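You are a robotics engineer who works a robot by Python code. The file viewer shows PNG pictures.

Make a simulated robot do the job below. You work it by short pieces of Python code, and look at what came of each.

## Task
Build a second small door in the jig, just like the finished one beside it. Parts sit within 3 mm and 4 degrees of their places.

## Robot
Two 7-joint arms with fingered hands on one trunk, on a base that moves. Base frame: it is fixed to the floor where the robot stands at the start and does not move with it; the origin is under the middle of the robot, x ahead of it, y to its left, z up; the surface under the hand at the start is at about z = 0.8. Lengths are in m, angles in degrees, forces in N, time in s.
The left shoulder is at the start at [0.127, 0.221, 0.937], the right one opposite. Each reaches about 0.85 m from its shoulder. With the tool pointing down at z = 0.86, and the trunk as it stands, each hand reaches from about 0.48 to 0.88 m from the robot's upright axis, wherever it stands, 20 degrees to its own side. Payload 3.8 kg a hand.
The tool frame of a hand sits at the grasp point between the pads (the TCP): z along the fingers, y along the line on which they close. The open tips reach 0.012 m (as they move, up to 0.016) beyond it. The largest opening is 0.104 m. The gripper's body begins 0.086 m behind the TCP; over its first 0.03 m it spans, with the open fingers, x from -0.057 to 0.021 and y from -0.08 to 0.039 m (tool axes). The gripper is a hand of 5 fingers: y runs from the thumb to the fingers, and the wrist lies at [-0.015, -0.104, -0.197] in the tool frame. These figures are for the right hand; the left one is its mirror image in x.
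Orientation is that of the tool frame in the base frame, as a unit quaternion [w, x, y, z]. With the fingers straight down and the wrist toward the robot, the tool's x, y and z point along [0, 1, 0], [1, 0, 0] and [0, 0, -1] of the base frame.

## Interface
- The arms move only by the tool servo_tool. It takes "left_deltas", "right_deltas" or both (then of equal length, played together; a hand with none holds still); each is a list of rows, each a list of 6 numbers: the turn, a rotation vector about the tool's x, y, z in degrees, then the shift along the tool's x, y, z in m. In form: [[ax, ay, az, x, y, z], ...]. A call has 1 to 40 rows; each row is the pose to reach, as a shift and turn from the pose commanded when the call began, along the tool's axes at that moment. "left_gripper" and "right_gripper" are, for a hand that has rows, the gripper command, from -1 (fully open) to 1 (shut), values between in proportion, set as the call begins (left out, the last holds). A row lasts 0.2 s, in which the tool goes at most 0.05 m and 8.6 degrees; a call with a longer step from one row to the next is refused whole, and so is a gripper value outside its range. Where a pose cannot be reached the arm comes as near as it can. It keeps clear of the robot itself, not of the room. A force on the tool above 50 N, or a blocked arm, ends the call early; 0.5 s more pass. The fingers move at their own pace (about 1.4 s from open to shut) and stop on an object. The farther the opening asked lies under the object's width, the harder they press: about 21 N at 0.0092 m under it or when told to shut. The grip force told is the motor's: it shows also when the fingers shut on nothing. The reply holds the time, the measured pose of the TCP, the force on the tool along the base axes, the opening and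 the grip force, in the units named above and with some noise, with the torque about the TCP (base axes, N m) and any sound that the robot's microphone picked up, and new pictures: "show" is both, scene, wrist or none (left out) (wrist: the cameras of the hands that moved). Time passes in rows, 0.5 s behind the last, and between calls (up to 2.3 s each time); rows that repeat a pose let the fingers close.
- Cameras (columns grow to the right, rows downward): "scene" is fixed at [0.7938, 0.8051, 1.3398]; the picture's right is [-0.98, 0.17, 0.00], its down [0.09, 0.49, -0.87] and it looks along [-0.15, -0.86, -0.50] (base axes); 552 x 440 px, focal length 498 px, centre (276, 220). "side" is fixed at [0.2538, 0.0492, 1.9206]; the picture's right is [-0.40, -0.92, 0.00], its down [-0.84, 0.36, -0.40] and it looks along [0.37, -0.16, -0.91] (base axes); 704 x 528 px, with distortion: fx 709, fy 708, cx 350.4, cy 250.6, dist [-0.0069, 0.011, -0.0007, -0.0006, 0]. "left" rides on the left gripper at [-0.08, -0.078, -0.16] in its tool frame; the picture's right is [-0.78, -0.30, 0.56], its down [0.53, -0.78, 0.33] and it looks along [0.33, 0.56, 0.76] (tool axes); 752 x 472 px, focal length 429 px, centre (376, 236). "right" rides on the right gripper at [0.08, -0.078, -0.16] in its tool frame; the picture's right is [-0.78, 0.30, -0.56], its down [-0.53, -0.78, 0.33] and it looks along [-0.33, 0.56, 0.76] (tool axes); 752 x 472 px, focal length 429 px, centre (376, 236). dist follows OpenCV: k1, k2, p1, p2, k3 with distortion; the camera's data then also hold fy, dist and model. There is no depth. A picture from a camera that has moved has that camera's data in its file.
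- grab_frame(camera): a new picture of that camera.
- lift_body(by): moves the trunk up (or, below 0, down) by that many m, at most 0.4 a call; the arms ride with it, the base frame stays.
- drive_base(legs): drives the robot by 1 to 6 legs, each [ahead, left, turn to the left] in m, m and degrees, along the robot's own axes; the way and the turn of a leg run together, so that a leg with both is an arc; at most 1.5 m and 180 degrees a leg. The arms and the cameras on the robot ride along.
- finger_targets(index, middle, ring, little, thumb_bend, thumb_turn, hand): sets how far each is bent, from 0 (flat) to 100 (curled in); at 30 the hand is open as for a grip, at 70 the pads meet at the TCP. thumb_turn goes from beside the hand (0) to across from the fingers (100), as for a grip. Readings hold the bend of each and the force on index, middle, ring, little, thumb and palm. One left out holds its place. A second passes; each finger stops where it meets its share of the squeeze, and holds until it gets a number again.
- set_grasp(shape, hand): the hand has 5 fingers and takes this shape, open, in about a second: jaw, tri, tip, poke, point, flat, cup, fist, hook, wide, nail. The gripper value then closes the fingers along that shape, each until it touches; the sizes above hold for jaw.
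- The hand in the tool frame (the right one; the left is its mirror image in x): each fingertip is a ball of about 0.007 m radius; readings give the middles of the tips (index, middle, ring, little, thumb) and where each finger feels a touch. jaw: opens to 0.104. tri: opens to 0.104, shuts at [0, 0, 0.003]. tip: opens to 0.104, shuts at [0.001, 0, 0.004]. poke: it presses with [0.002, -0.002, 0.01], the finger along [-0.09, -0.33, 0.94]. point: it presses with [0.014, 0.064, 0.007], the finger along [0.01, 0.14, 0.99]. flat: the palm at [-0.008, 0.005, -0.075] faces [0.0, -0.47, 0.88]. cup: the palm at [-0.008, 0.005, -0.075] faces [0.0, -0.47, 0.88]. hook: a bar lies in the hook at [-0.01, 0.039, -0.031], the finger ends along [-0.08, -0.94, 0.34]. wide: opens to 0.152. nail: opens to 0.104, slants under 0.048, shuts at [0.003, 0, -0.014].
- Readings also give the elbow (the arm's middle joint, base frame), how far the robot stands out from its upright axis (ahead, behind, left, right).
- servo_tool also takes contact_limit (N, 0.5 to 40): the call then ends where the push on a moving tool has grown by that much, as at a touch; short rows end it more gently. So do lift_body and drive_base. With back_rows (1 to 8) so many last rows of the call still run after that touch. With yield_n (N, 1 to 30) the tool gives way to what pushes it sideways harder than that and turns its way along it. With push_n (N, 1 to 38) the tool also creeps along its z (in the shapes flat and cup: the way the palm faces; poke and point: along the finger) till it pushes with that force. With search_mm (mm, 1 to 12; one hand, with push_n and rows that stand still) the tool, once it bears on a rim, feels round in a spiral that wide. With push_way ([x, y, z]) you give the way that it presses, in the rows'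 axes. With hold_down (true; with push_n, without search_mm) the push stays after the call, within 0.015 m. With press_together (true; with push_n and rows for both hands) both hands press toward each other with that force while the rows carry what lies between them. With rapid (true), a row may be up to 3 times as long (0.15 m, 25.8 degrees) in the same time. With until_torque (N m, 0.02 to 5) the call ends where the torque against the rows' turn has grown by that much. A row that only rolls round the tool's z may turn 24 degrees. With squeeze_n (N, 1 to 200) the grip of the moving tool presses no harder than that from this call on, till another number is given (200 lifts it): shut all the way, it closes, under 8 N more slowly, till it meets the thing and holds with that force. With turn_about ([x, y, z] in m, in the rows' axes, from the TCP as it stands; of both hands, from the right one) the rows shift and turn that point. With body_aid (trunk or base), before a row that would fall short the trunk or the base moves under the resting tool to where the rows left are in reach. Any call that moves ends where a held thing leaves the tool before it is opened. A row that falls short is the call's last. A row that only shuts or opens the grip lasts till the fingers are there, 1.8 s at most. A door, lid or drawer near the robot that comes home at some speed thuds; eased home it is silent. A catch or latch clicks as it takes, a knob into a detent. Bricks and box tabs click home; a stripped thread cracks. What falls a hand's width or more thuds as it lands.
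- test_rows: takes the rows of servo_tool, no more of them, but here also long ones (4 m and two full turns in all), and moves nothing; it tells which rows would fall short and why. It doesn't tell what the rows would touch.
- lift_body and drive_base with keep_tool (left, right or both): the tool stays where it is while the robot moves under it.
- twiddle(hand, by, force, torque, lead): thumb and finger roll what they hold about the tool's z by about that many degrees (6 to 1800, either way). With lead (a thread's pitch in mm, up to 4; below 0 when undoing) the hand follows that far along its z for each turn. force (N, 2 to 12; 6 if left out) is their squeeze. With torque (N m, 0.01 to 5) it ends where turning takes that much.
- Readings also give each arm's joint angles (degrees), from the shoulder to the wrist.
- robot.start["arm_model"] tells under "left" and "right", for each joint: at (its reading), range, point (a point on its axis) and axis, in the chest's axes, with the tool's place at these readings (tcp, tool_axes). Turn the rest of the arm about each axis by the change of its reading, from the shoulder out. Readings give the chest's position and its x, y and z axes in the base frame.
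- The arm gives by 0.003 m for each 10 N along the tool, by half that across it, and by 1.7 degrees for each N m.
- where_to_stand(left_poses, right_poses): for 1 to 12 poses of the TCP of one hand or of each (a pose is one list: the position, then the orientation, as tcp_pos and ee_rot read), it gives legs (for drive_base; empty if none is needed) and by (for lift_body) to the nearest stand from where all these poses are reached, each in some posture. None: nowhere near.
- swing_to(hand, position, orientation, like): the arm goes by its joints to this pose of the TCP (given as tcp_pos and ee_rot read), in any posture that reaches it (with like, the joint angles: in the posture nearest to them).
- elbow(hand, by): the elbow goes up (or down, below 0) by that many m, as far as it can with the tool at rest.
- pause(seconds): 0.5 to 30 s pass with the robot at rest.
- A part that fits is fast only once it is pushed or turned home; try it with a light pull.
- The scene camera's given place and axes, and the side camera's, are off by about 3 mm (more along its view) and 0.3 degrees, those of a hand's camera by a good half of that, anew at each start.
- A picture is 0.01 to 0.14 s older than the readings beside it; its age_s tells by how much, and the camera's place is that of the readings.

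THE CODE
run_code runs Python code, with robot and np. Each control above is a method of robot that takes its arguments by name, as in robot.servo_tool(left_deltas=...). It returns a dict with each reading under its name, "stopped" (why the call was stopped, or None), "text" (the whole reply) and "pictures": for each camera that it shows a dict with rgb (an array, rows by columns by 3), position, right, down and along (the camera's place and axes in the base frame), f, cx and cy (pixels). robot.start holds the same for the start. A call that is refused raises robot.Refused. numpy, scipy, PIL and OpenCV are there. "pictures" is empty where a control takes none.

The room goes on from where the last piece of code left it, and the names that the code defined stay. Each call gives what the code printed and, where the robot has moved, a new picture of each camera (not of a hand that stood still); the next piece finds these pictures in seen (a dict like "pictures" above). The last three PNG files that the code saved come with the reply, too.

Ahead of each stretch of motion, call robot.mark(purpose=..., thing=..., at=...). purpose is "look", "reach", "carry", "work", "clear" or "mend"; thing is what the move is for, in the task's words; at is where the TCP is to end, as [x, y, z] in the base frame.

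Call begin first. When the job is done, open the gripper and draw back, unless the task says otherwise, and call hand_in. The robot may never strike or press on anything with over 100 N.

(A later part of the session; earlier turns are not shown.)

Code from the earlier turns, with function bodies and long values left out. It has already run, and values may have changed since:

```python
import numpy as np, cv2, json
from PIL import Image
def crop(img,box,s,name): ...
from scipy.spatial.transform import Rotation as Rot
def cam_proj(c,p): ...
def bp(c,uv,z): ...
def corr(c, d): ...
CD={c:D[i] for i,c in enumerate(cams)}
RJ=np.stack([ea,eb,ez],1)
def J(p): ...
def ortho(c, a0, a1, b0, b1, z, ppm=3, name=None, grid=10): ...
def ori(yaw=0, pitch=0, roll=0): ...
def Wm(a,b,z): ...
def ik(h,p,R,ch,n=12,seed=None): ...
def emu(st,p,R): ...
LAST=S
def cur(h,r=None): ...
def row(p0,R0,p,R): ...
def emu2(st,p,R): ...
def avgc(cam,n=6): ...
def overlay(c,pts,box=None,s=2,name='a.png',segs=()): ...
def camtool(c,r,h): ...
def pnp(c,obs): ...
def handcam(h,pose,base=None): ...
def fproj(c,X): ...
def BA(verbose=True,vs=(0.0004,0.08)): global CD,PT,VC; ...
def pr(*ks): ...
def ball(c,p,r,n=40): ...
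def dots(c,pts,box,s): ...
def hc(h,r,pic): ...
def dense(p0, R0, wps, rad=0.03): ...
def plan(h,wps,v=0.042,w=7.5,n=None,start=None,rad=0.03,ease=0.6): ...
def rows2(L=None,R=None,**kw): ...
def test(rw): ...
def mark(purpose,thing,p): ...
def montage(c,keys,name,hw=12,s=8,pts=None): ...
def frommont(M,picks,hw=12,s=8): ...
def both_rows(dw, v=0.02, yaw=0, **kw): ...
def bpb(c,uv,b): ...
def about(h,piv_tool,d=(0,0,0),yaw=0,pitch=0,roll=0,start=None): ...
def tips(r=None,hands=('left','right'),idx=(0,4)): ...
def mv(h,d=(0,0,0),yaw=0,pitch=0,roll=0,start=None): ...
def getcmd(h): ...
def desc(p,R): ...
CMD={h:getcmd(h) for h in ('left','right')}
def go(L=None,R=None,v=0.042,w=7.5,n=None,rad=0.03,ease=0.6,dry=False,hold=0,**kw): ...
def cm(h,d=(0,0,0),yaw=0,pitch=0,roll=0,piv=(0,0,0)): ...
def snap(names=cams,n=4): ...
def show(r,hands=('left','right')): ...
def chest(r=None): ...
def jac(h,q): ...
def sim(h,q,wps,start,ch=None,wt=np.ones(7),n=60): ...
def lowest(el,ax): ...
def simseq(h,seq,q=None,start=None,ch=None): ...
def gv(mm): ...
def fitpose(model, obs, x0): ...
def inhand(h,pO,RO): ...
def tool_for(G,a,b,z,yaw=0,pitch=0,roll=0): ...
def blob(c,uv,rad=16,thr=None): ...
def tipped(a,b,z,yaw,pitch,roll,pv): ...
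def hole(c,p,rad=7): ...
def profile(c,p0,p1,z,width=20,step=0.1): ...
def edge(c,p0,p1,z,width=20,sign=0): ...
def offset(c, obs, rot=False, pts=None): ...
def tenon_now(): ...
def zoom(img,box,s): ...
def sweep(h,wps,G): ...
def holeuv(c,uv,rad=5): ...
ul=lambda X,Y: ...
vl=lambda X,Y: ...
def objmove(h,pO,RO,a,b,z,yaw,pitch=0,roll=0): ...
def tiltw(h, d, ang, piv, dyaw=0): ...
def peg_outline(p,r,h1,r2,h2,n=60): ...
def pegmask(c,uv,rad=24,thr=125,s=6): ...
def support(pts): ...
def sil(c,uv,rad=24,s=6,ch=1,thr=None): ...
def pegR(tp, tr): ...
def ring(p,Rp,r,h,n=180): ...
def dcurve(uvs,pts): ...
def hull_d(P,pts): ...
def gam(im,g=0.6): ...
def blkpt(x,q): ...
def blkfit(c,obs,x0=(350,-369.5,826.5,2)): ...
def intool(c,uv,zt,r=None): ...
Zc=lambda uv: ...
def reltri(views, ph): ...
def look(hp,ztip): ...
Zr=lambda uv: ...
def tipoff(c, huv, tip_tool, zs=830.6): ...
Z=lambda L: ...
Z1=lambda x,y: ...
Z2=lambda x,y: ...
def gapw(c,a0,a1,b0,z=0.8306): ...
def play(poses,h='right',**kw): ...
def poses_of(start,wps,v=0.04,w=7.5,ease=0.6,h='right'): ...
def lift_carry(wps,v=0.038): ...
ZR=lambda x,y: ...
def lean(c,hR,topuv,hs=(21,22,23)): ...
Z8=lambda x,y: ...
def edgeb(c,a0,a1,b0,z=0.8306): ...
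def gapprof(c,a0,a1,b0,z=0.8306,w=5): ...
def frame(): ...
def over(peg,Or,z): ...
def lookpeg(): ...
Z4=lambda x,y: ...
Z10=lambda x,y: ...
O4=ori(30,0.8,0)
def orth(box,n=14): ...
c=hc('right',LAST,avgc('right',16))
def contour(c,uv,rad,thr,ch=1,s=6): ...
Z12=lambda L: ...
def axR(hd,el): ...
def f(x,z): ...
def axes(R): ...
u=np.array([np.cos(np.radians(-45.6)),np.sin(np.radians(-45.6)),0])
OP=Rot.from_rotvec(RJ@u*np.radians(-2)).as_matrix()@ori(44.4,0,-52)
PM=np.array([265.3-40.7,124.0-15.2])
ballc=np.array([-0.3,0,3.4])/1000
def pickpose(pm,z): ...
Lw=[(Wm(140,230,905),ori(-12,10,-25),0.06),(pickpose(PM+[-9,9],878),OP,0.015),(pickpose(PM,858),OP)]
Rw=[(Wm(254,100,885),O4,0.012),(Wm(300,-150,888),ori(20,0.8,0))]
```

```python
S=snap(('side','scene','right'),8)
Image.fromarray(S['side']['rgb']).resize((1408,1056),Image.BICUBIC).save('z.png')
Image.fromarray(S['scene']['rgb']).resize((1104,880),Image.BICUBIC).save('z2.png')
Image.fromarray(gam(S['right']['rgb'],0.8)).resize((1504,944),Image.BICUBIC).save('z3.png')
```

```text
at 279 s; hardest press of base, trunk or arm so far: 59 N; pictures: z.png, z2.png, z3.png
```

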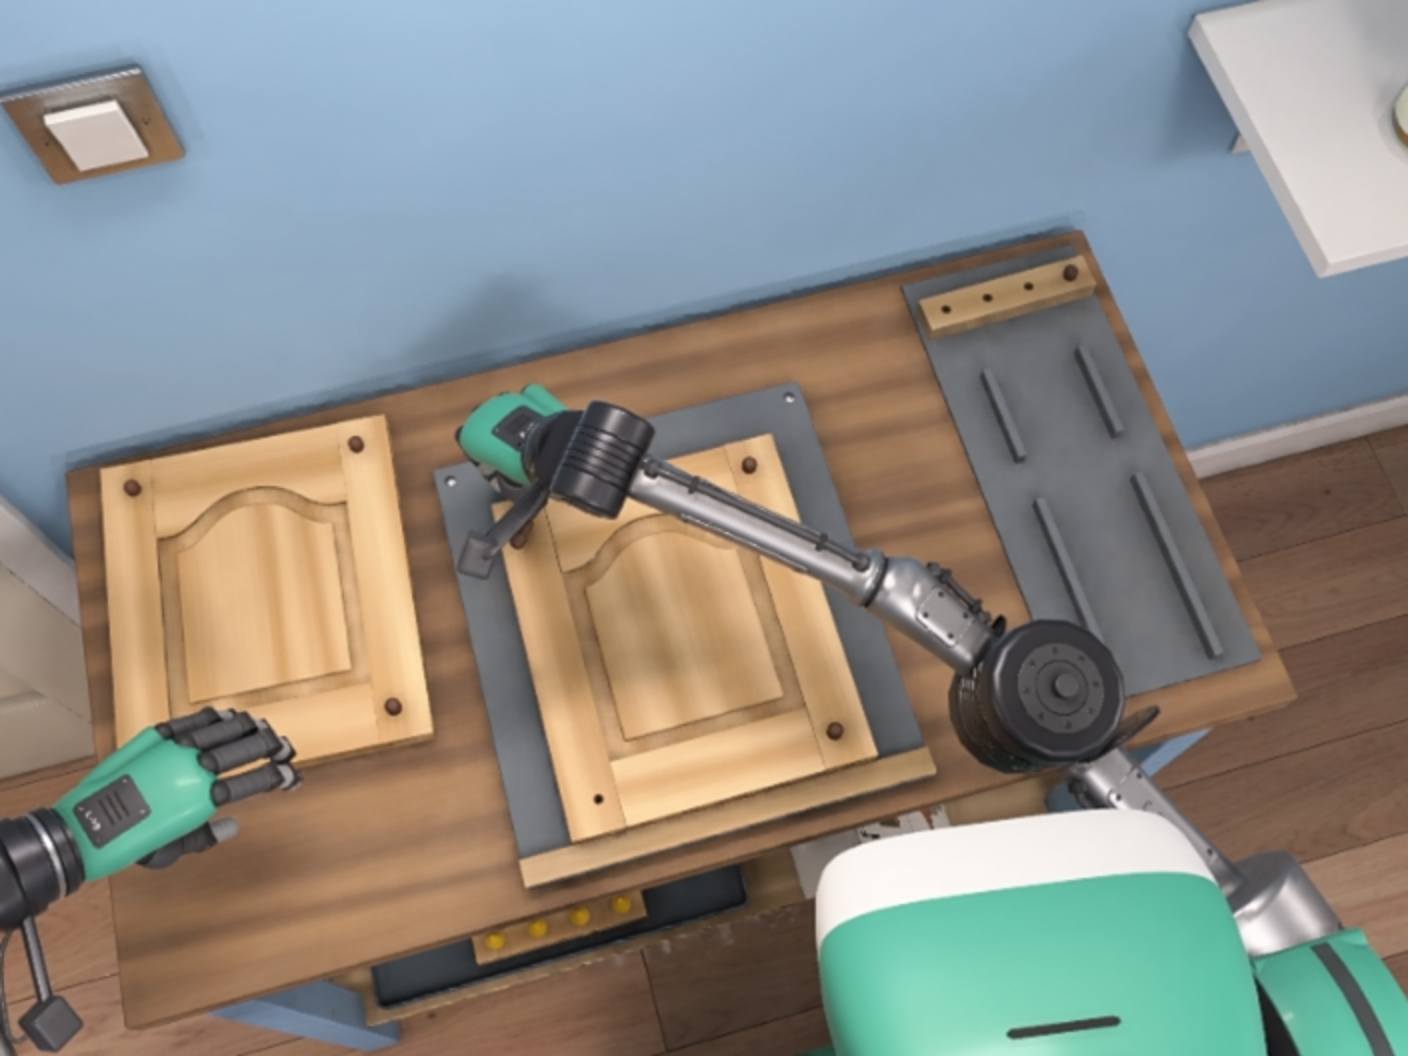

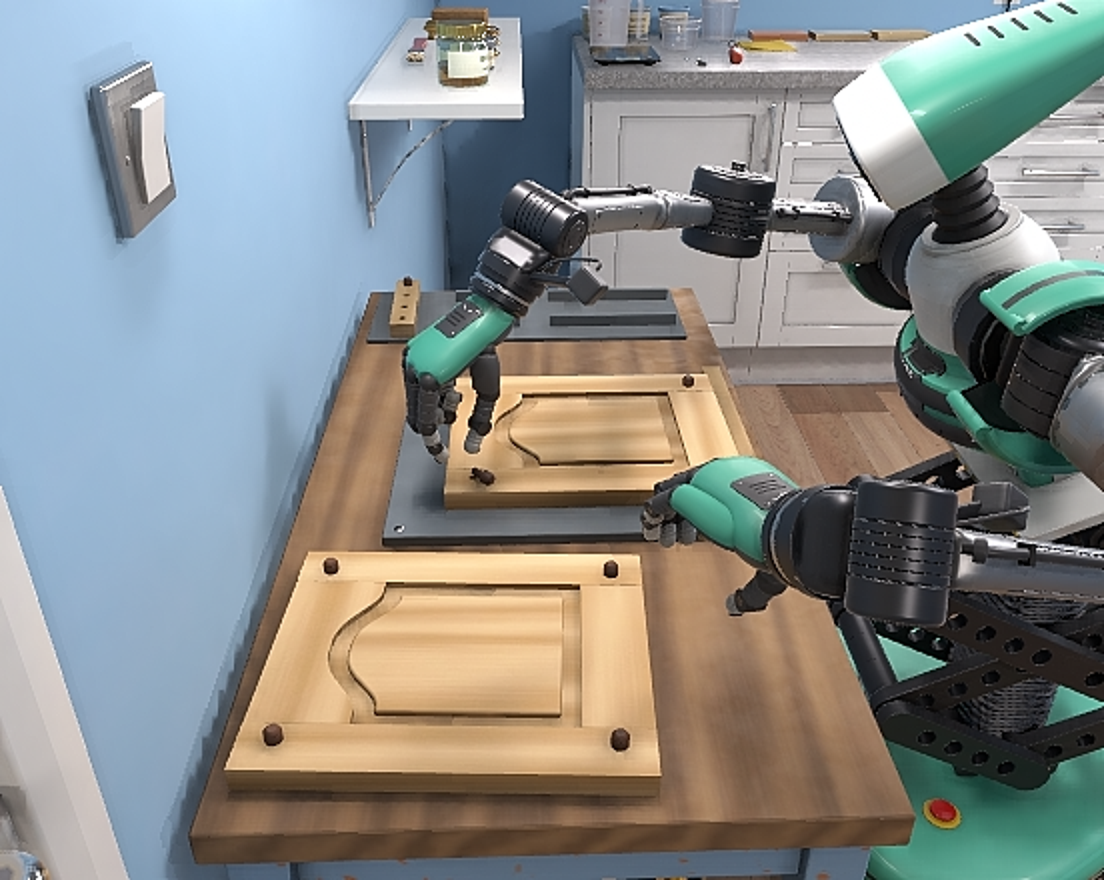

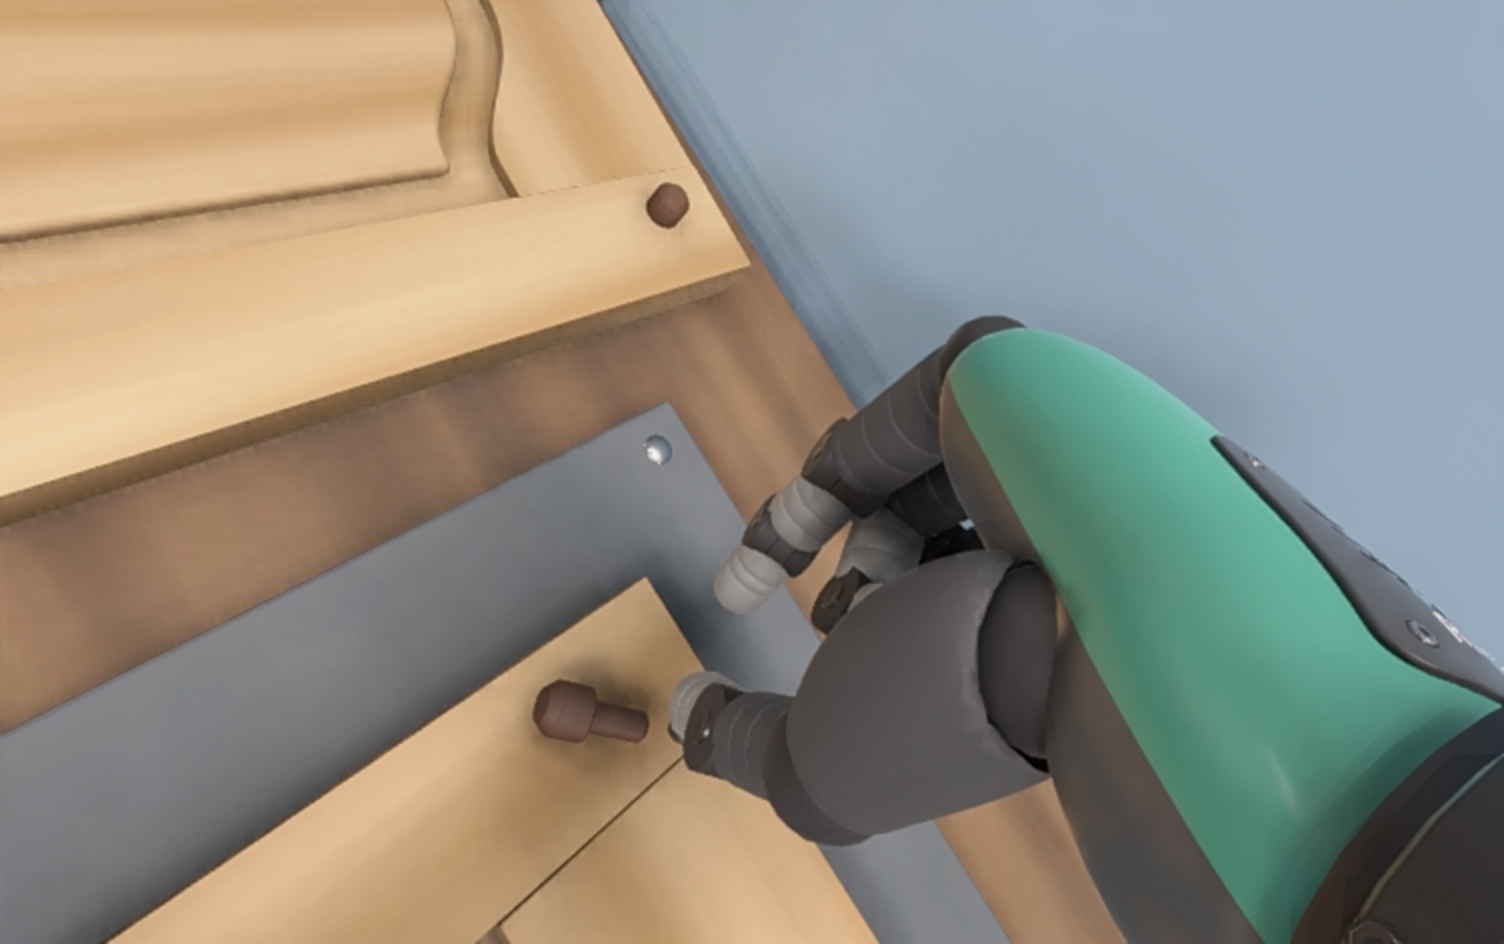

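```python
print(LAST['right_fingertips'],LAST['left_fingertips'],ballc)
FL=Wm(238.5,96.5,830.6)
for pos,o in [((300,-100,885),(70,15,0)),((290,-30,885),(70,15,0)),((290,-30,885),(60,10,0)),((290,-20,880),(50,10,10)),((300,-10,880),(50,0,0)),((300,-10,880),(40,0,15)),((310,0,875),(40,10,10))]:
    Pz=(Wm(*pos),ori(*o))
    c=handcam('right',Pz,S['right'])
    print(pos,o,'uv',np.round(cam_proj(c,FL)[0]),'cam',np.round(J(c['position'])*1000),'dist %.0f'%(1000*np.linalg.norm(c['position']-FL)),'depth %.0f'%(1000*(FL-c['position'])@c['along']))
    simseq('right',[('v',[(Wm(256,100,884),O4,0.01),Pz])])
ft=np.array(LAST['right_fingertips'])*[-1,1,1]
P=pickpose(PM,840)
for t in ft: print(np.round(J(P+OP@t)*1000,1))
```

```text
[[0.0005, 0.015, 0.0045], [-0.009, -0.0041, -0.0471], [-0.0254, -0.0078, -0.0558], [-0.036, -0.0078, -0.0624], [-0.0002, -0.0161, 0.0022]] [[-0.0057, 0.0298, 0.0034], [0.0112, 0.0318, 0.0038], [0.0277, 0.0307, -0.0001], [0.0427, 0.0328, -0.0118], [-0.0004, -0.0309, 0.0026]] [-0.0003  0.      0.0034]
(300, -100, 885) (70, 15, 0) uv [219.  77.] cam [ 185. -182. 1019.] dist 341 depth 303
v        [113.  16. -62.  51. 103. -69. -40.] elbow [ -21. -381.  945.] lowest 872 at a=-21 b=-381 margin 3 err 0.0
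(290, -30, 885) (70, 15, 0) uv [226. 152.] cam [ 175. -112. 1019.] dist 289 depth 268
v        [114.   8. -64.  49. 100. -65. -35.] elbow [ -16. -342.  949.] lowest 877 at a=-16 b=-342 margin 3 err 0.0
(290, -30, 885) (60, 10, 0) uv [197. 139.] cam [ 168.  -81. 1029.] dist 275 depth 249
v        [117.   9. -69.  53.  93. -64. -19.] elbow [ -17. -345.  962.] lowest 892 at a=-17 b=-345 margin 3 err 0.0
(290, -20, 880) (50, 10, 10) uv [172. 185.] cam [ 182.  -66. 1036.] dist 268 depth 240
v        [116.   9. -69.  53.  93. -62.  -5.] elbow [ -16. -343.  957.] lowest 887 at a=-16 b=-343 margin 3 err 0.0
(300, -10, 880) (50, 0, 0) uv [159. 151.] cam [ 189.  -18. 1040.] dist 244 depth 214
v        [123.  -6. -73.  32.  89. -70. -13.] elbow [ -25. -268.  991.] lowest 923 at a=-25 b=-268 margin 3 err 0.0
(300, -10, 880) (40, 0, 15) uv [148. 216.] cam [ 217.  -33. 1055.] dist 260 depth 229
v        [122.  -6. -69.  27.  93. -70.  -4.] elbow [ -24. -269.  985.] lowest 915 at a=-24 b=-270 margin 3 err 0.0
(310, 0, 875) (40, 10, 10) uv [108. 238.] cam [ 195.  -26. 1031.] dist 239 depth 202
v        [118.   5. -73.  49.  86. -58.   7.] elbow [ -16. -321.  964.] lowest 896 at a=-16 b=-321 margin 3 err 0.0
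[236.  118.6 839. ]
[190.4 139.  863.9]
[175.7 148.4 856.5]
[167.4 156.7 852.2]
[212.2  98.4 840.9]
at 279 s; hardest press of base, trunk or arm so far: 59 N; pictures: none, as the robot has not moved
```

```python
Rw=[(Wm(256,100,884),O4,0.01),(Wm(295,-75,880),ori(70,15,0))]
simseq('right',[('v',Rw)]); simseq('left',[('l',Lw)])
go(L=Lw,R=Rw,dry=True)
mark('mend','toppled peg',pickpose(PM,858))
r=robot.set_grasp(shape='tip',hand='left'); show(r,['left'])
r=go(L=Lw,R=Rw,left_gripper=gv(22))
tips(hands=('left',),idx=range(5))
```

```text
v        [113.  14. -63.  52. 102. -67. -38.] elbow [ -19. -371.  943.] lowest 870 at a=-19 b=-371 margin 3 err 0.0
l        [110.  74. -79. 124.  45. -59. 126.] elbow [-194.  391.  935.] lowest 874 at a=-194 b=391 margin 16 err 0.0
every row is in reach [22, 22]
t 280.1 stopped None
  left [ 49.7 335.  900.6] yaw -68.2 pitch 24.8 roll 0.0 F [ 0.6  0.7 -0.1] M [-0.    0.01  0.01] open 0.0935 ff [0.0, 0.0, 0.1, 0.0, 0.0, 0.1] q [120.  96. -79.  84. 148. -89. -71.]
   ['hardest press of base, trunk or arm so far: 59 N', 'stops so far: 1']
   elbows [[-306.0, 413.0, 944.0], [-46.0, -202.0, 998.0]]
t 285.2 stopped None
  left [221.7 109.5 859. ] yaw 46.7 pitch -2.9 roll -52.0 F [-0.4 -0.7  0.5] M [-0.02 -0.02  0.07] open 0.023 ff [0.1, 0.0, 0.0, 0.0, 0.1, 0.1] q [112.  74. -81. 124.  44. -59. 127.]
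  right [295.5 -73.3 879.3] yaw 70.0 pitch 14.8 roll 0.1 F [-0.3 -0.1  0.2] M [ 0.04 -0.01  0.04] open 0.0161 ff [0.0, 0.0, 0.1, 0.1, 0.0, 0.1] q [114.  15. -66.  52. 105. -66. -38.]
   ["left joints allow a turn about the tool's z of: [360.0, -90.0]", "right joints allow a turn about the tool's z of: [130.0, -20.0]", 'hardest press of base, trunk or arm so far: 59 N', 'stops so far: 1']
   elbows [[-194.0, 392.0, 937.0], [-20.0, -376.0, 946.0]]
    left 0 tip [235.8 118.4 856.1] touch None bend 62.0
    left 1 tip [189.8 138.7 880.8] touch None bend 93.0
    left 2 tip [175.6 146.2 872.9] touch None bend 95.0
    left 3 tip [166.  154.6 869.4] touch None bend 96.0
    left 4 tip [210.2  94.5 857.6] touch None bend 61.0
at 285 s; hardest press of base, trunk or arm so far: 59 N; pictures: scene, right, left, side
```

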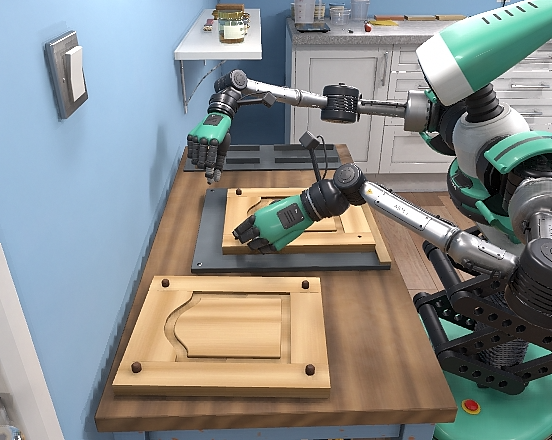

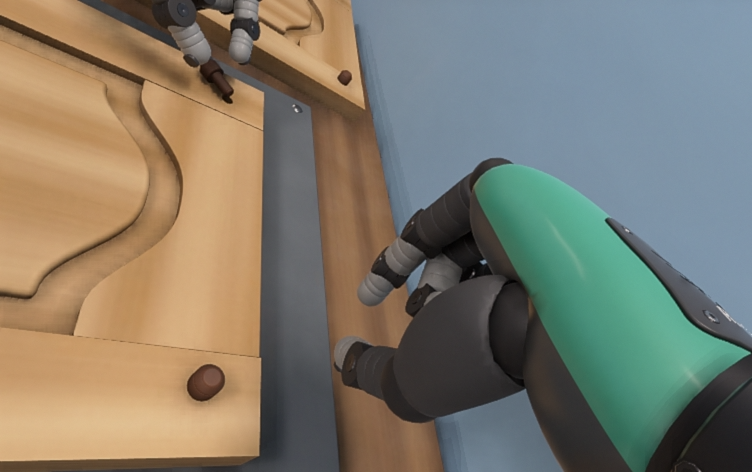

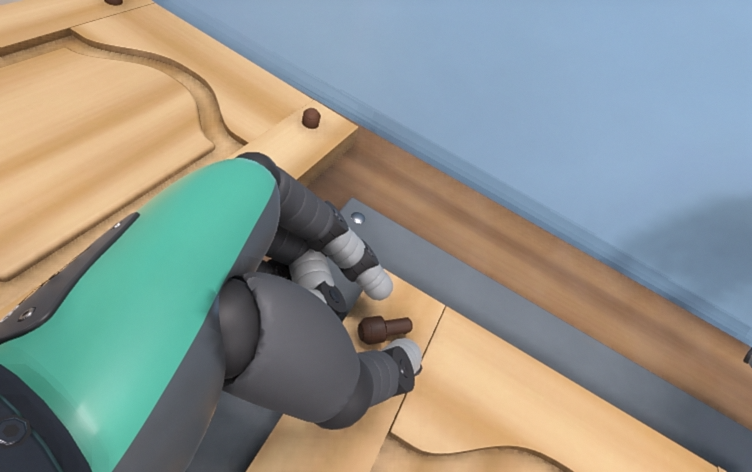

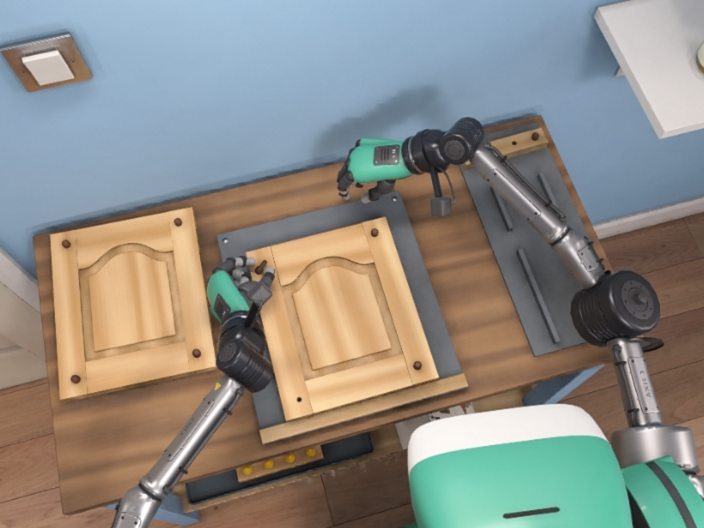

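```python
S=snap(('left','right','side'),14)
cl,cr=S['left'],S['right']
crop(gam(cl['rgb'],0.75),(340,265,450,380),10,'z.png')
crop(gam(cr['rgb'],0.7),(170,25,280,135),10,'z2.png')
Image.fromarray(gam(ortho(cl,205,275,70,135,0.8371,14,grid=5),0.75)).save('z3.png')
p,R=cur('left')
for i in (0,4):
    t=p+R@np.array(LAST['left_fingertips'][i]); print(i,np.round(J(t)*1000,1),'L',np.round(cam_proj(cl,t)[0],1),'R',np.round(cam_proj(cr,t)[0],1))
for n_,q in (('mid',Wm(*PM,837.1)),('corner',Wm(265.3,124,830.6)),('hole',FL)):
    print(n_,'L',np.round(cam_proj(cl,q)[0],1),'R',np.round(cam_proj(cr,q)[0],1))
print(desc(p,R),desc(*CMD['left']))
```

```text
0 [235.8 118.4 856.1] L [378.  285.9] R [237.5  49.3]
4 [210.2  94.5 857.6] L [401.1 355.2] R [194.9  47.7]
mid L [373.8 332.4] R [208.2  71.3]
corner L [379.3 267.8] R [261.7  92.6]
hole L [402.7 330. ] R [223.7  99.6]
[221.7 109.5 859. ] yaw 46.67 pitch -2.87 roll -51.98 [222.6 110.9 859.9] yaw 46.96 pitch -3.25 roll -51.96
at 285 s; hardest press of base, trunk or arm so far: 59 N; pictures: z.png, z2.png, z3.png
```

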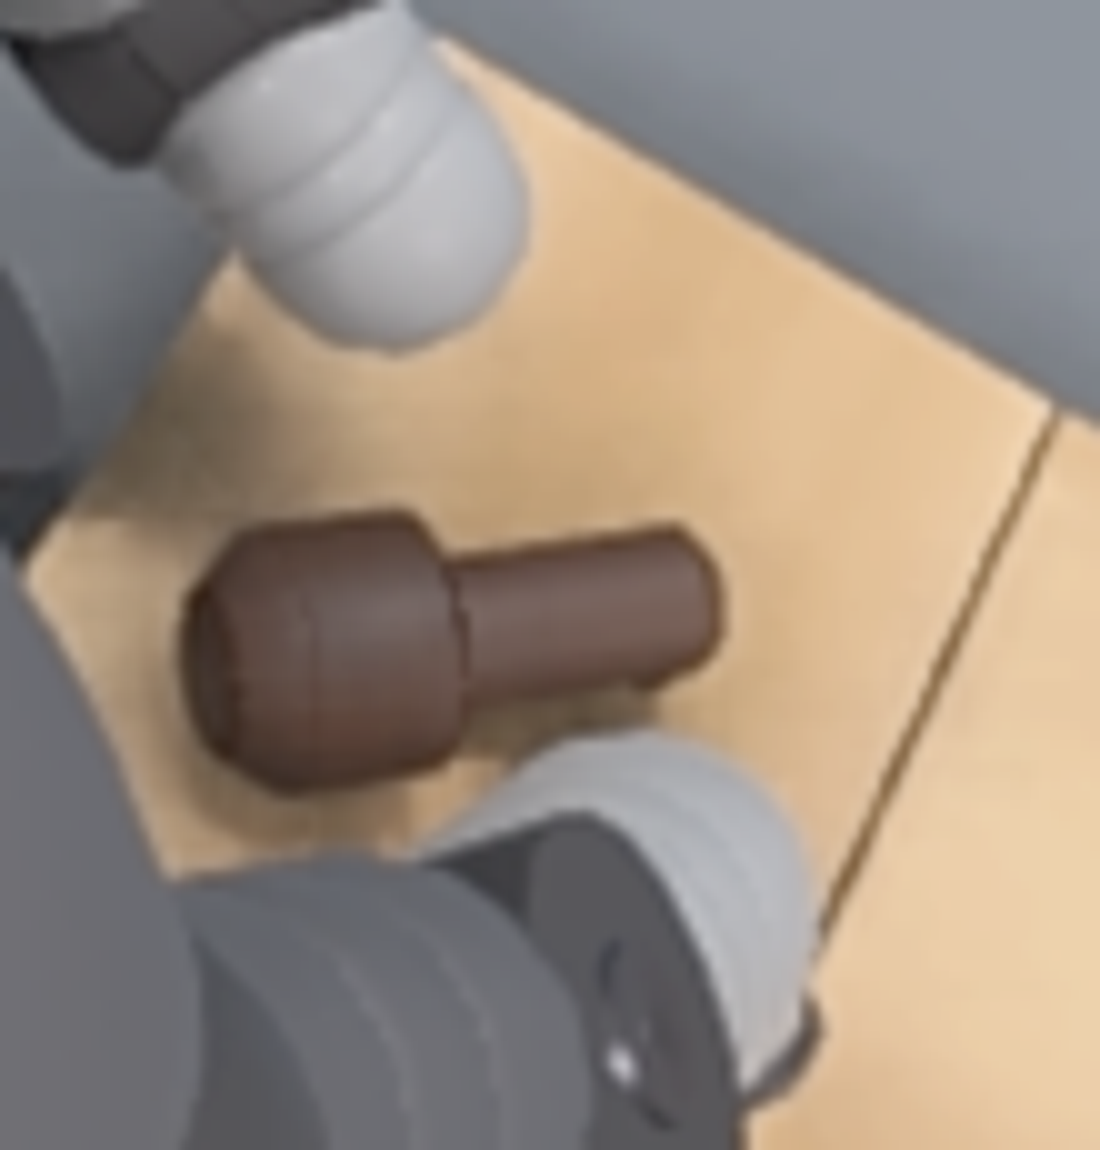

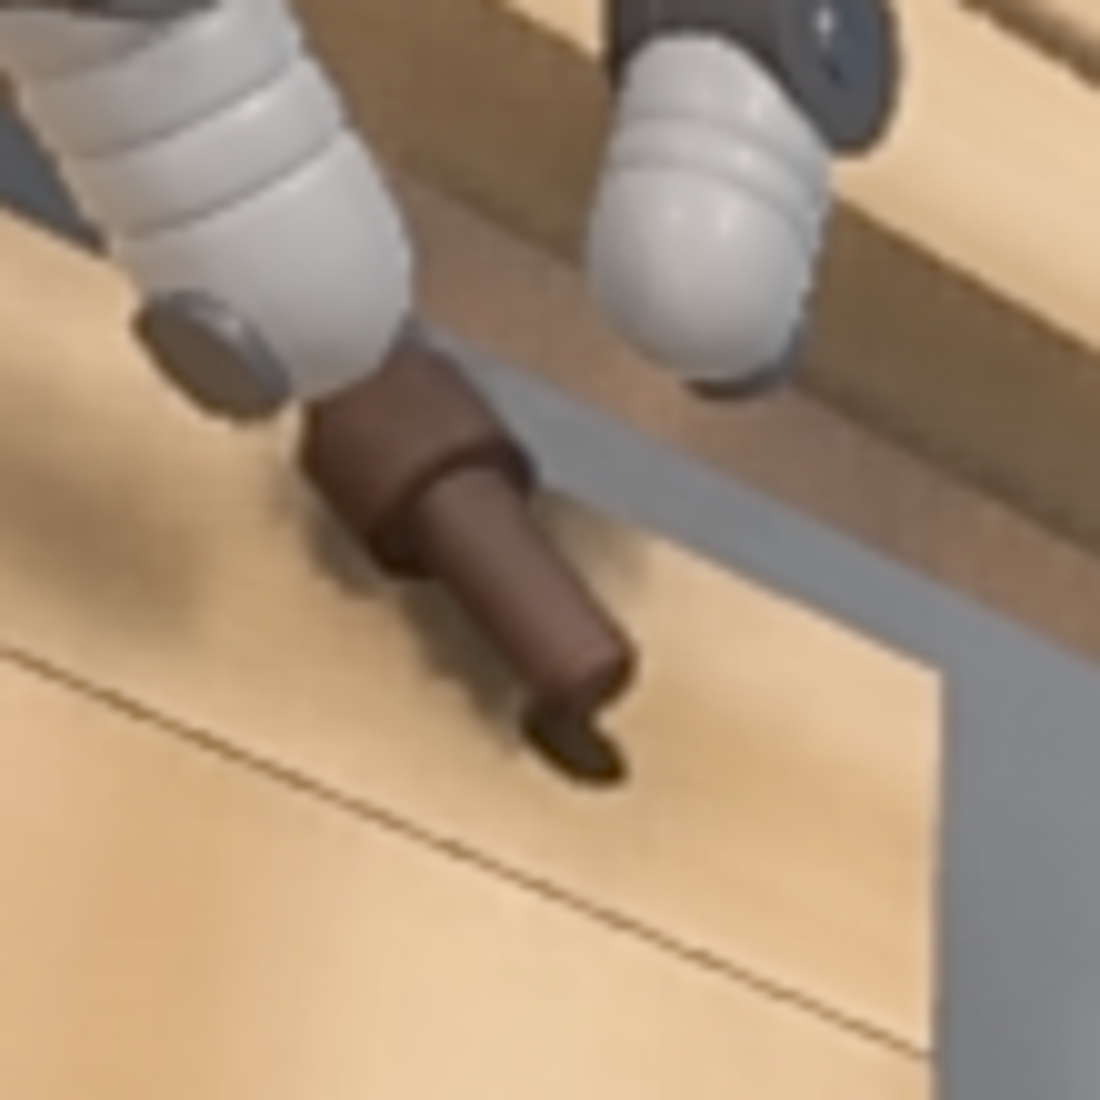

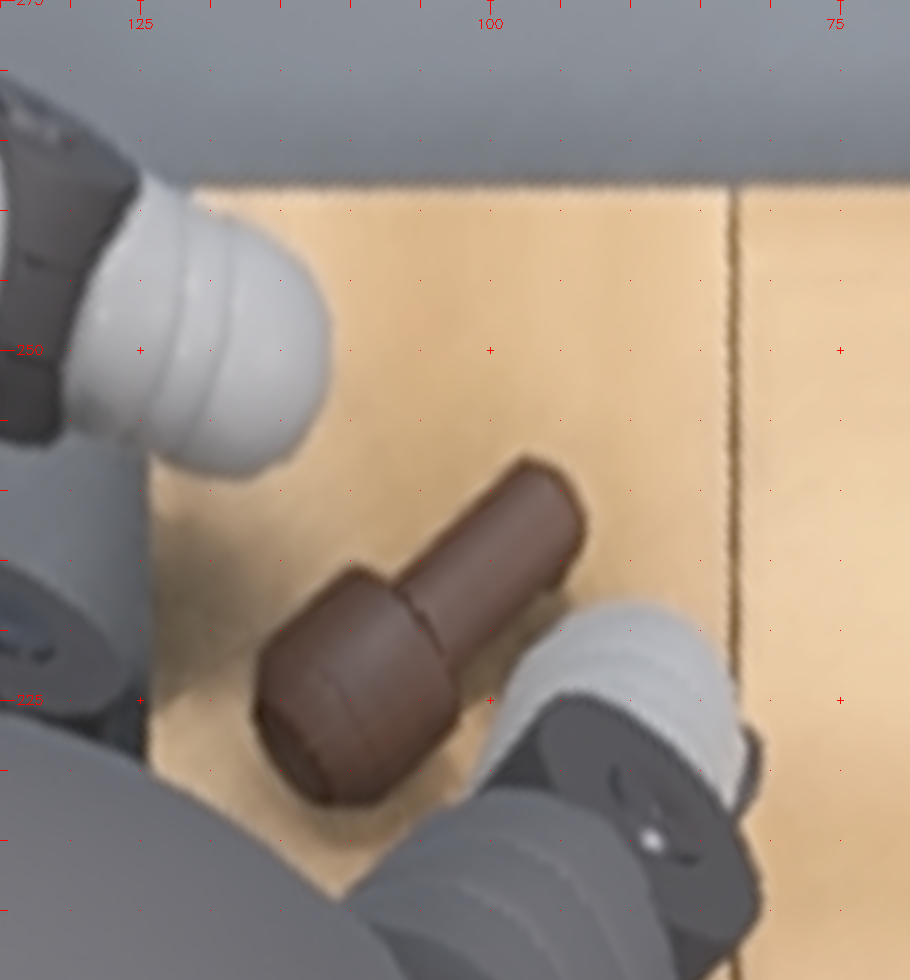

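```python
p,R=cur('left')
ti=p+R@np.array(LAST['left_fingertips'][0])
# index ball in right camera (240.0,51.8); peg mid wall: left cam from ortho, right cam (212.0,72.4)
uvL=cam_proj(cl,Wm(225.9,109.3,837.1))[0]
x,res=reltri([(cl,cam_proj(cl,ti)[0],uvL,1),(cr,(240.0,51.8),(212.0,72.4),1)],ti)
print('mid wall in left readings',np.round(J(ti)*1000+x,2),res)
# joint end: left (340+105.8,265+41.0) right (170+93.2,25+105.8)
x,res=reltri([(cl,cam_proj(cl,ti)[0],(445.9,305.8),1),(cr,(240.0,51.8),(263.3,130.9),1)],ti)
print('joint end in left readings',np.round(J(ti)*1000+x,2),res)
print('joint end from left only',np.round(J(bp(cl,(445.9,305.8),0.8306))*1000,2),'right only',np.round(J(bp(cr,(263.3,130.9),0.8306))*1000,2),'hole right',np.round(J(bp(cr,(227.5,99.6),0.8306))*1000,2),'corner right',np.round(J(bp(cr,(264.1,92.2),0.8306))*1000,2))
print(axes.__doc__, LAST['left_fingertips'])
```

```text
mid wall in left readings [225.09 109.31 838.29] [-0.07  0.19  0.26 -0.05]
joint end in left readings [264.78  81.86 832.58] [-0.13  0.33  0.43 -0.11]
joint end from left only [266.58  81.54 830.6 ] right only [267.28  82.73 830.6 ] hole right [240.99  98.25 830.6 ] corner right [267.16 125.83 830.6 ]
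None [[-0.0003, 0.0164, 0.0042], [0.0094, -0.003, -0.0474], [0.0252, -0.0077, -0.0545], [0.0358, -0.0085, -0.0624], [-0.0001, -0.0186, 0.0033]]
at 285 s; hardest press of base, trunk or arm so far: 59 N; pictures: none, as the robot has not moved
```

```python
PT=cm('left',d=(1.9,2.4,-15.0),yaw=2.0,piv=(0,0,3.7))
print(desc(*PT))
```

```text
[151.1  42.8 844.9] yaw 48.96 pitch -3.25 roll -51.96
at 285 s; hardest press of base, trunk or arm so far: 59 N; pictures: none, as the robot has not moved
```

```python
PT=cm('left',d=(1.9,2.4,-15.0),yaw=2.0,piv=(0,0,0.0037)); print(desc(*PT))
P1=cm('left',d=(1.7,2.2,-6),yaw=1.6,piv=(0,0,0.0037)); P2=cm('left',d=(1.9,2.4,-11),yaw=2.0,piv=(0,0,0.0037)); P3=cm('left',d=(1.9,2.4,-14),yaw=2.0,piv=(0,0,0.0037))
mark('mend','toppled peg',PT[0])
r=play([P1,P2,P3,PT],h='left',contact_limit=2.5)
tips(hands=('left',))
def lk(box_l=(340,275,450,375),box_r=(175,40,275,130),n=12):
    global cl,cr
    cl=hc('left',LAST,avgc('left',n)); cr=hc('right',LAST,avgc('right',n))
    crop(gam(cl['rgb'],0.75),box_l,10,'z.png'); crop(gam(cr['rgb'],0.7),box_r,10,'z2.png')
lk()
```

```text
[224.5 113.2 844.9] yaw 48.96 pitch -3.25 roll -51.96
t 286.3 stopped None
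  left [223.3 111.8 842.8] yaw 48.6 pitch -2.9 roll -51.7 F [-0.3  0.7  0.5] M [ 0.   -0.01 -0.01] open 0.023 ff [0.0, 0.0, 0.0, 0.1, 0.1, 0.0] q [110.  73. -82. 124.  41. -60. 130.]
   ["left joints allow a turn about the tool's z of: [70.0, -80.0]", 'hardest press of base, trunk or arm so far: 59 N', 'stops so far: 1']
   elbows [[-195.0, 387.0, 937.0], [-20.0, -376.0, 946.0]]
    left 0 tip [237.1 121.2 839.9] touch None bend 62.0
    left 4 tip [212.3  96.5 841.4] touch None bend 61.0
at 286 s; hardest press of base, trunk or arm so far: 59 N; pictures: scene, left, side, z.png, z2.png
```

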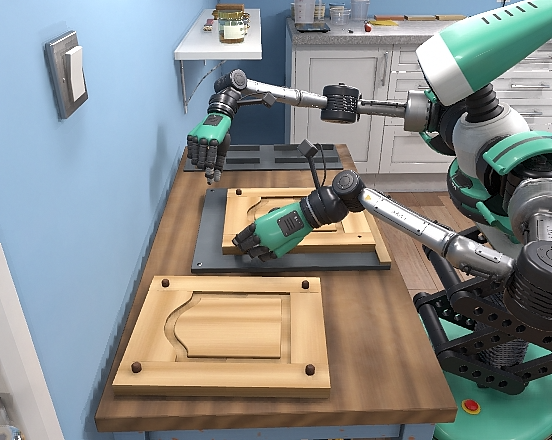

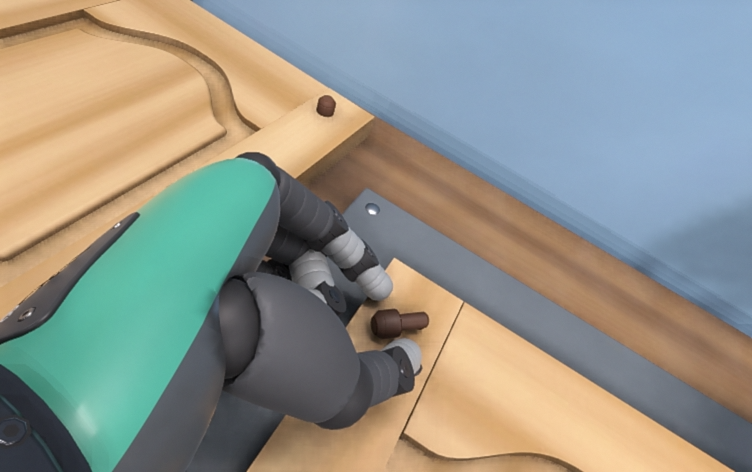

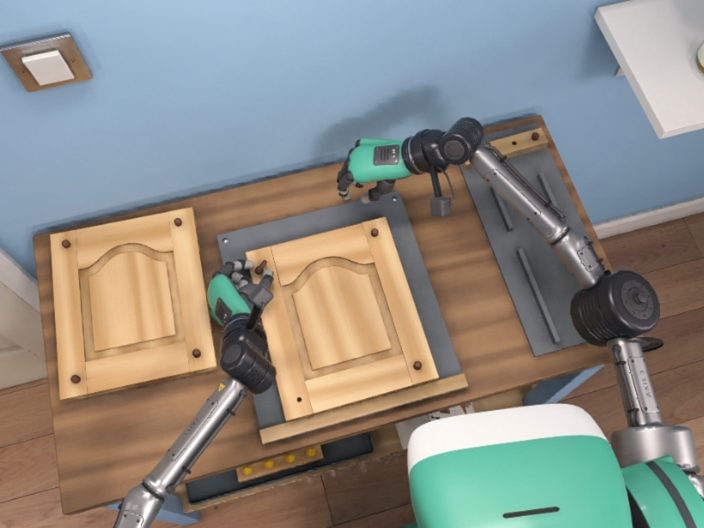

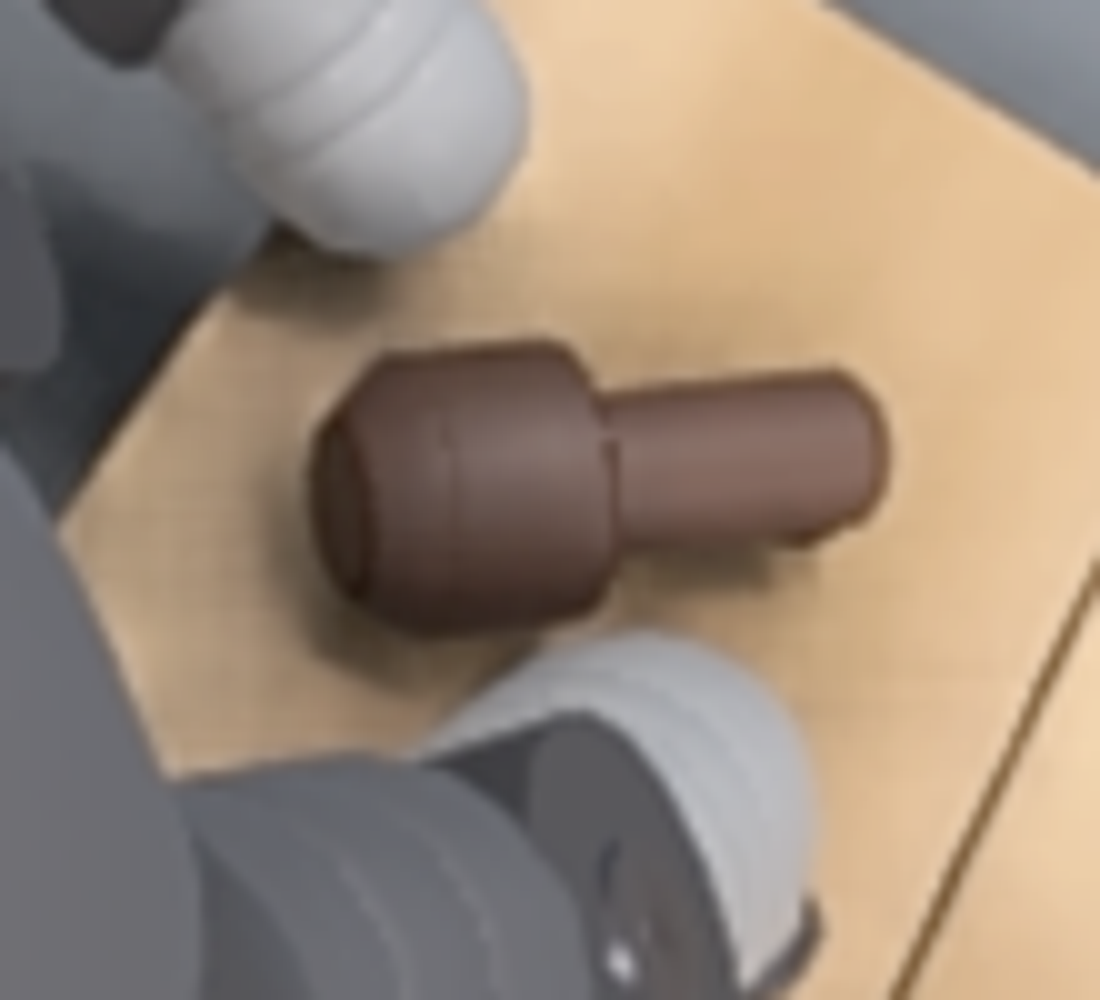

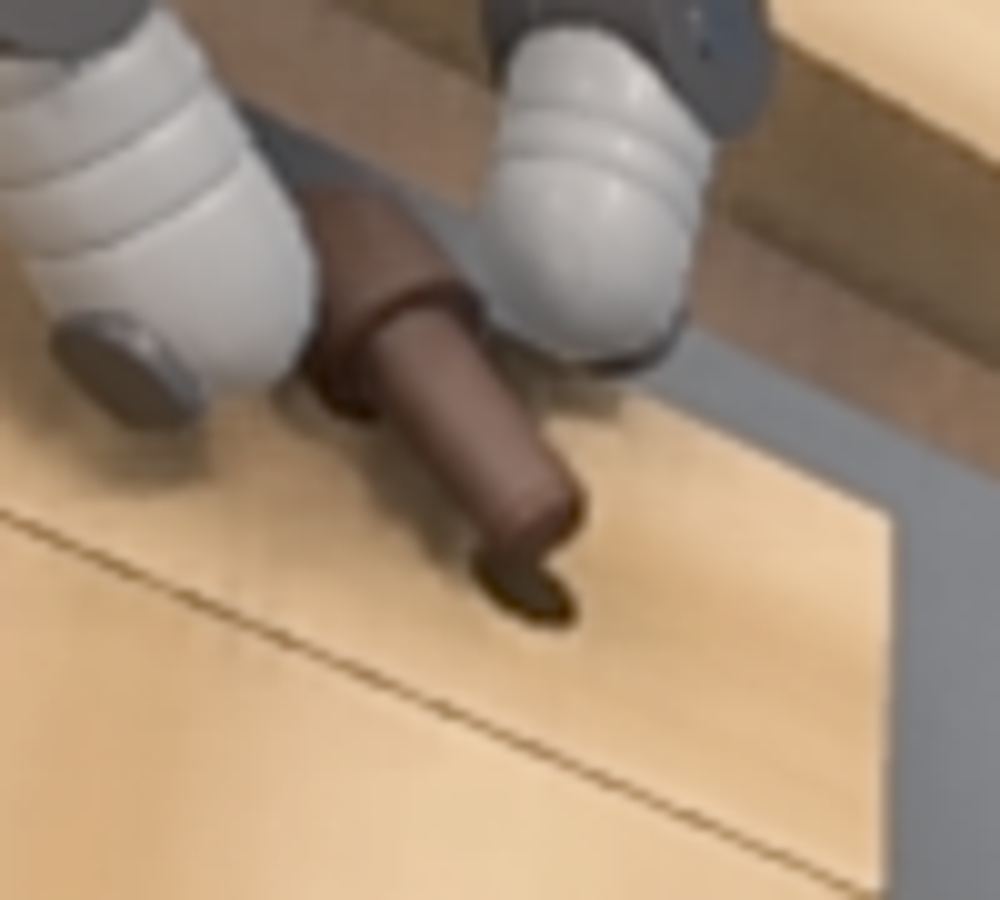

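```python
p,R=cur('left'); ti=p+R@np.array(LAST['left_fingertips'][0]); tt=p+R@np.array(LAST['left_fingertips'][4])
x,res=reltri([(cl,cam_proj(cl,ti)[0],(388.75,323.6),1),(cr,(233.7,66.3),(212.0,72.4),1)],ti)
m=ti+RJ@x/1000
print('mid wall',np.round(J(m)*1000,2),res,'tool',np.round(R.T@(m-p)*1000,2))
mid=(ti+tt)/2; print('ball mid',np.round(J(mid)*1000,2), 'ti',np.round(J(ti)*1000,1),'tt',np.round(J(tt)*1000,1))
for z in (837.1,838,839): print(z,np.round(J(bp(cl,(388.75,323.6),z/1000))*1000,2))
a=J(bp(cl,(377.5,310.5),0.838)); b=J(bp(cl,(423,312),0.838))
e0=J(bp(cl,(388.75,323.6),0.838)); e1=J(bp(cl,(424.5,320.2),0.838)); print('heading',np.degrees(np.arctan2(*(e1-e0)[1::-1])),np.linalg.norm(e1-e0))
d=J(ti)-J(tt); print('pinch',np.degrees(np.arctan2(d[1],d[0])))
```

```text
mid wall [224.64 107.7  837.  ] [-0.12  0.31  0.47 -0.1 ] tool [ 2.24 -1.86  6.64]
ball mid [224.69 108.86 840.67] ti [237.1 121.2 839.9] tt [212.3  96.5 841.4]
837.1 [224.75 107.73 837.1 ]
838 [224.19 107.75 838.  ]
839 [223.56 107.77 839.  ]
heading -47.513177271589065 0.018013832648254385
pinch 44.9736017491606
at 286 s; hardest press of base, trunk or arm so far: 59 N; pictures: none, as the robot has not moved
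```

```python
def dn(h='left'): return [float(x) for x in CMD[h][1].T@np.array([0,0,-1.])]
PT=cm('left',d=(-0.3,-0.7,0))
r=play([PT]*5,h='left',push_n=1.8,push_way=dn())
print(r['text'][:600]); tips(hands=('left',)); lk()
```

```text
t 287.9 stopped None
  left [224.7 111.3 841.7] yaw 48.4 pitch -2.6 roll -51.8 F [ 0.7 -0.   2.9] M [ 0.02 -0.04  0.01] open 0.0212 ff [2.9, 0.0, 0.1, 0.0, 0.1, 0.0] q [110.  73. -82. 125.  40. -60. 130.]
   ["left joints allow a turn about the tool's z of: [70.0, -80.0]", 'hardest press of base, trunk or arm so far: 59 N', 'stops so far: 1']
   elbows [[-192.0, 394.0, 930.0], [-20.0, -376.0, 946.0]]
t: 287.9
left_tcp_pos: [0.7181, 0.0085, 0.8417]
left_ee_rot: [0.388, 0.386, 0.812, -0.202]
left_wrist_force: [0.7, -0.1, 2.9]
left_mean force: [-0.16, 0.2, 2.02]
left_moment: [0.01, -0.04, 0.01]
left_opening: 0.0212
left_finger_force: 0.0
left_shape: tip
left_bend: [62.0, 93.0, 95.0, 96.0, 61.0, 100.0]
left_finger forces: [2.9, 0.0, 0.1, 0.0, 0.1, 0.0]
left_fingertips: [[-0.0003, 0.0164, 0.0042], [0.0089, -0.0039, -0.0469], [0.0252, -0.0077, -0.0545], [0.0358, -0.0085, -0.0624], [-0.0001, -0.0186, 0.0033]]
left_touch: [[0.004, 0.0175, 0.0105], -, -, -, -]
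left_joint angles: [109.7, 73.4, -81.6
    left 0 tip [238.5 120.7 838.9] touch [240.7 119.8 831.6] bend 62.0
    left 4 tip [213.7  96.  840.3] touch None bend 61.0
at 288 s; hardest press of base, trunk or arm so far: 59 N; pictures: scene, side, z.png, z2.png
```

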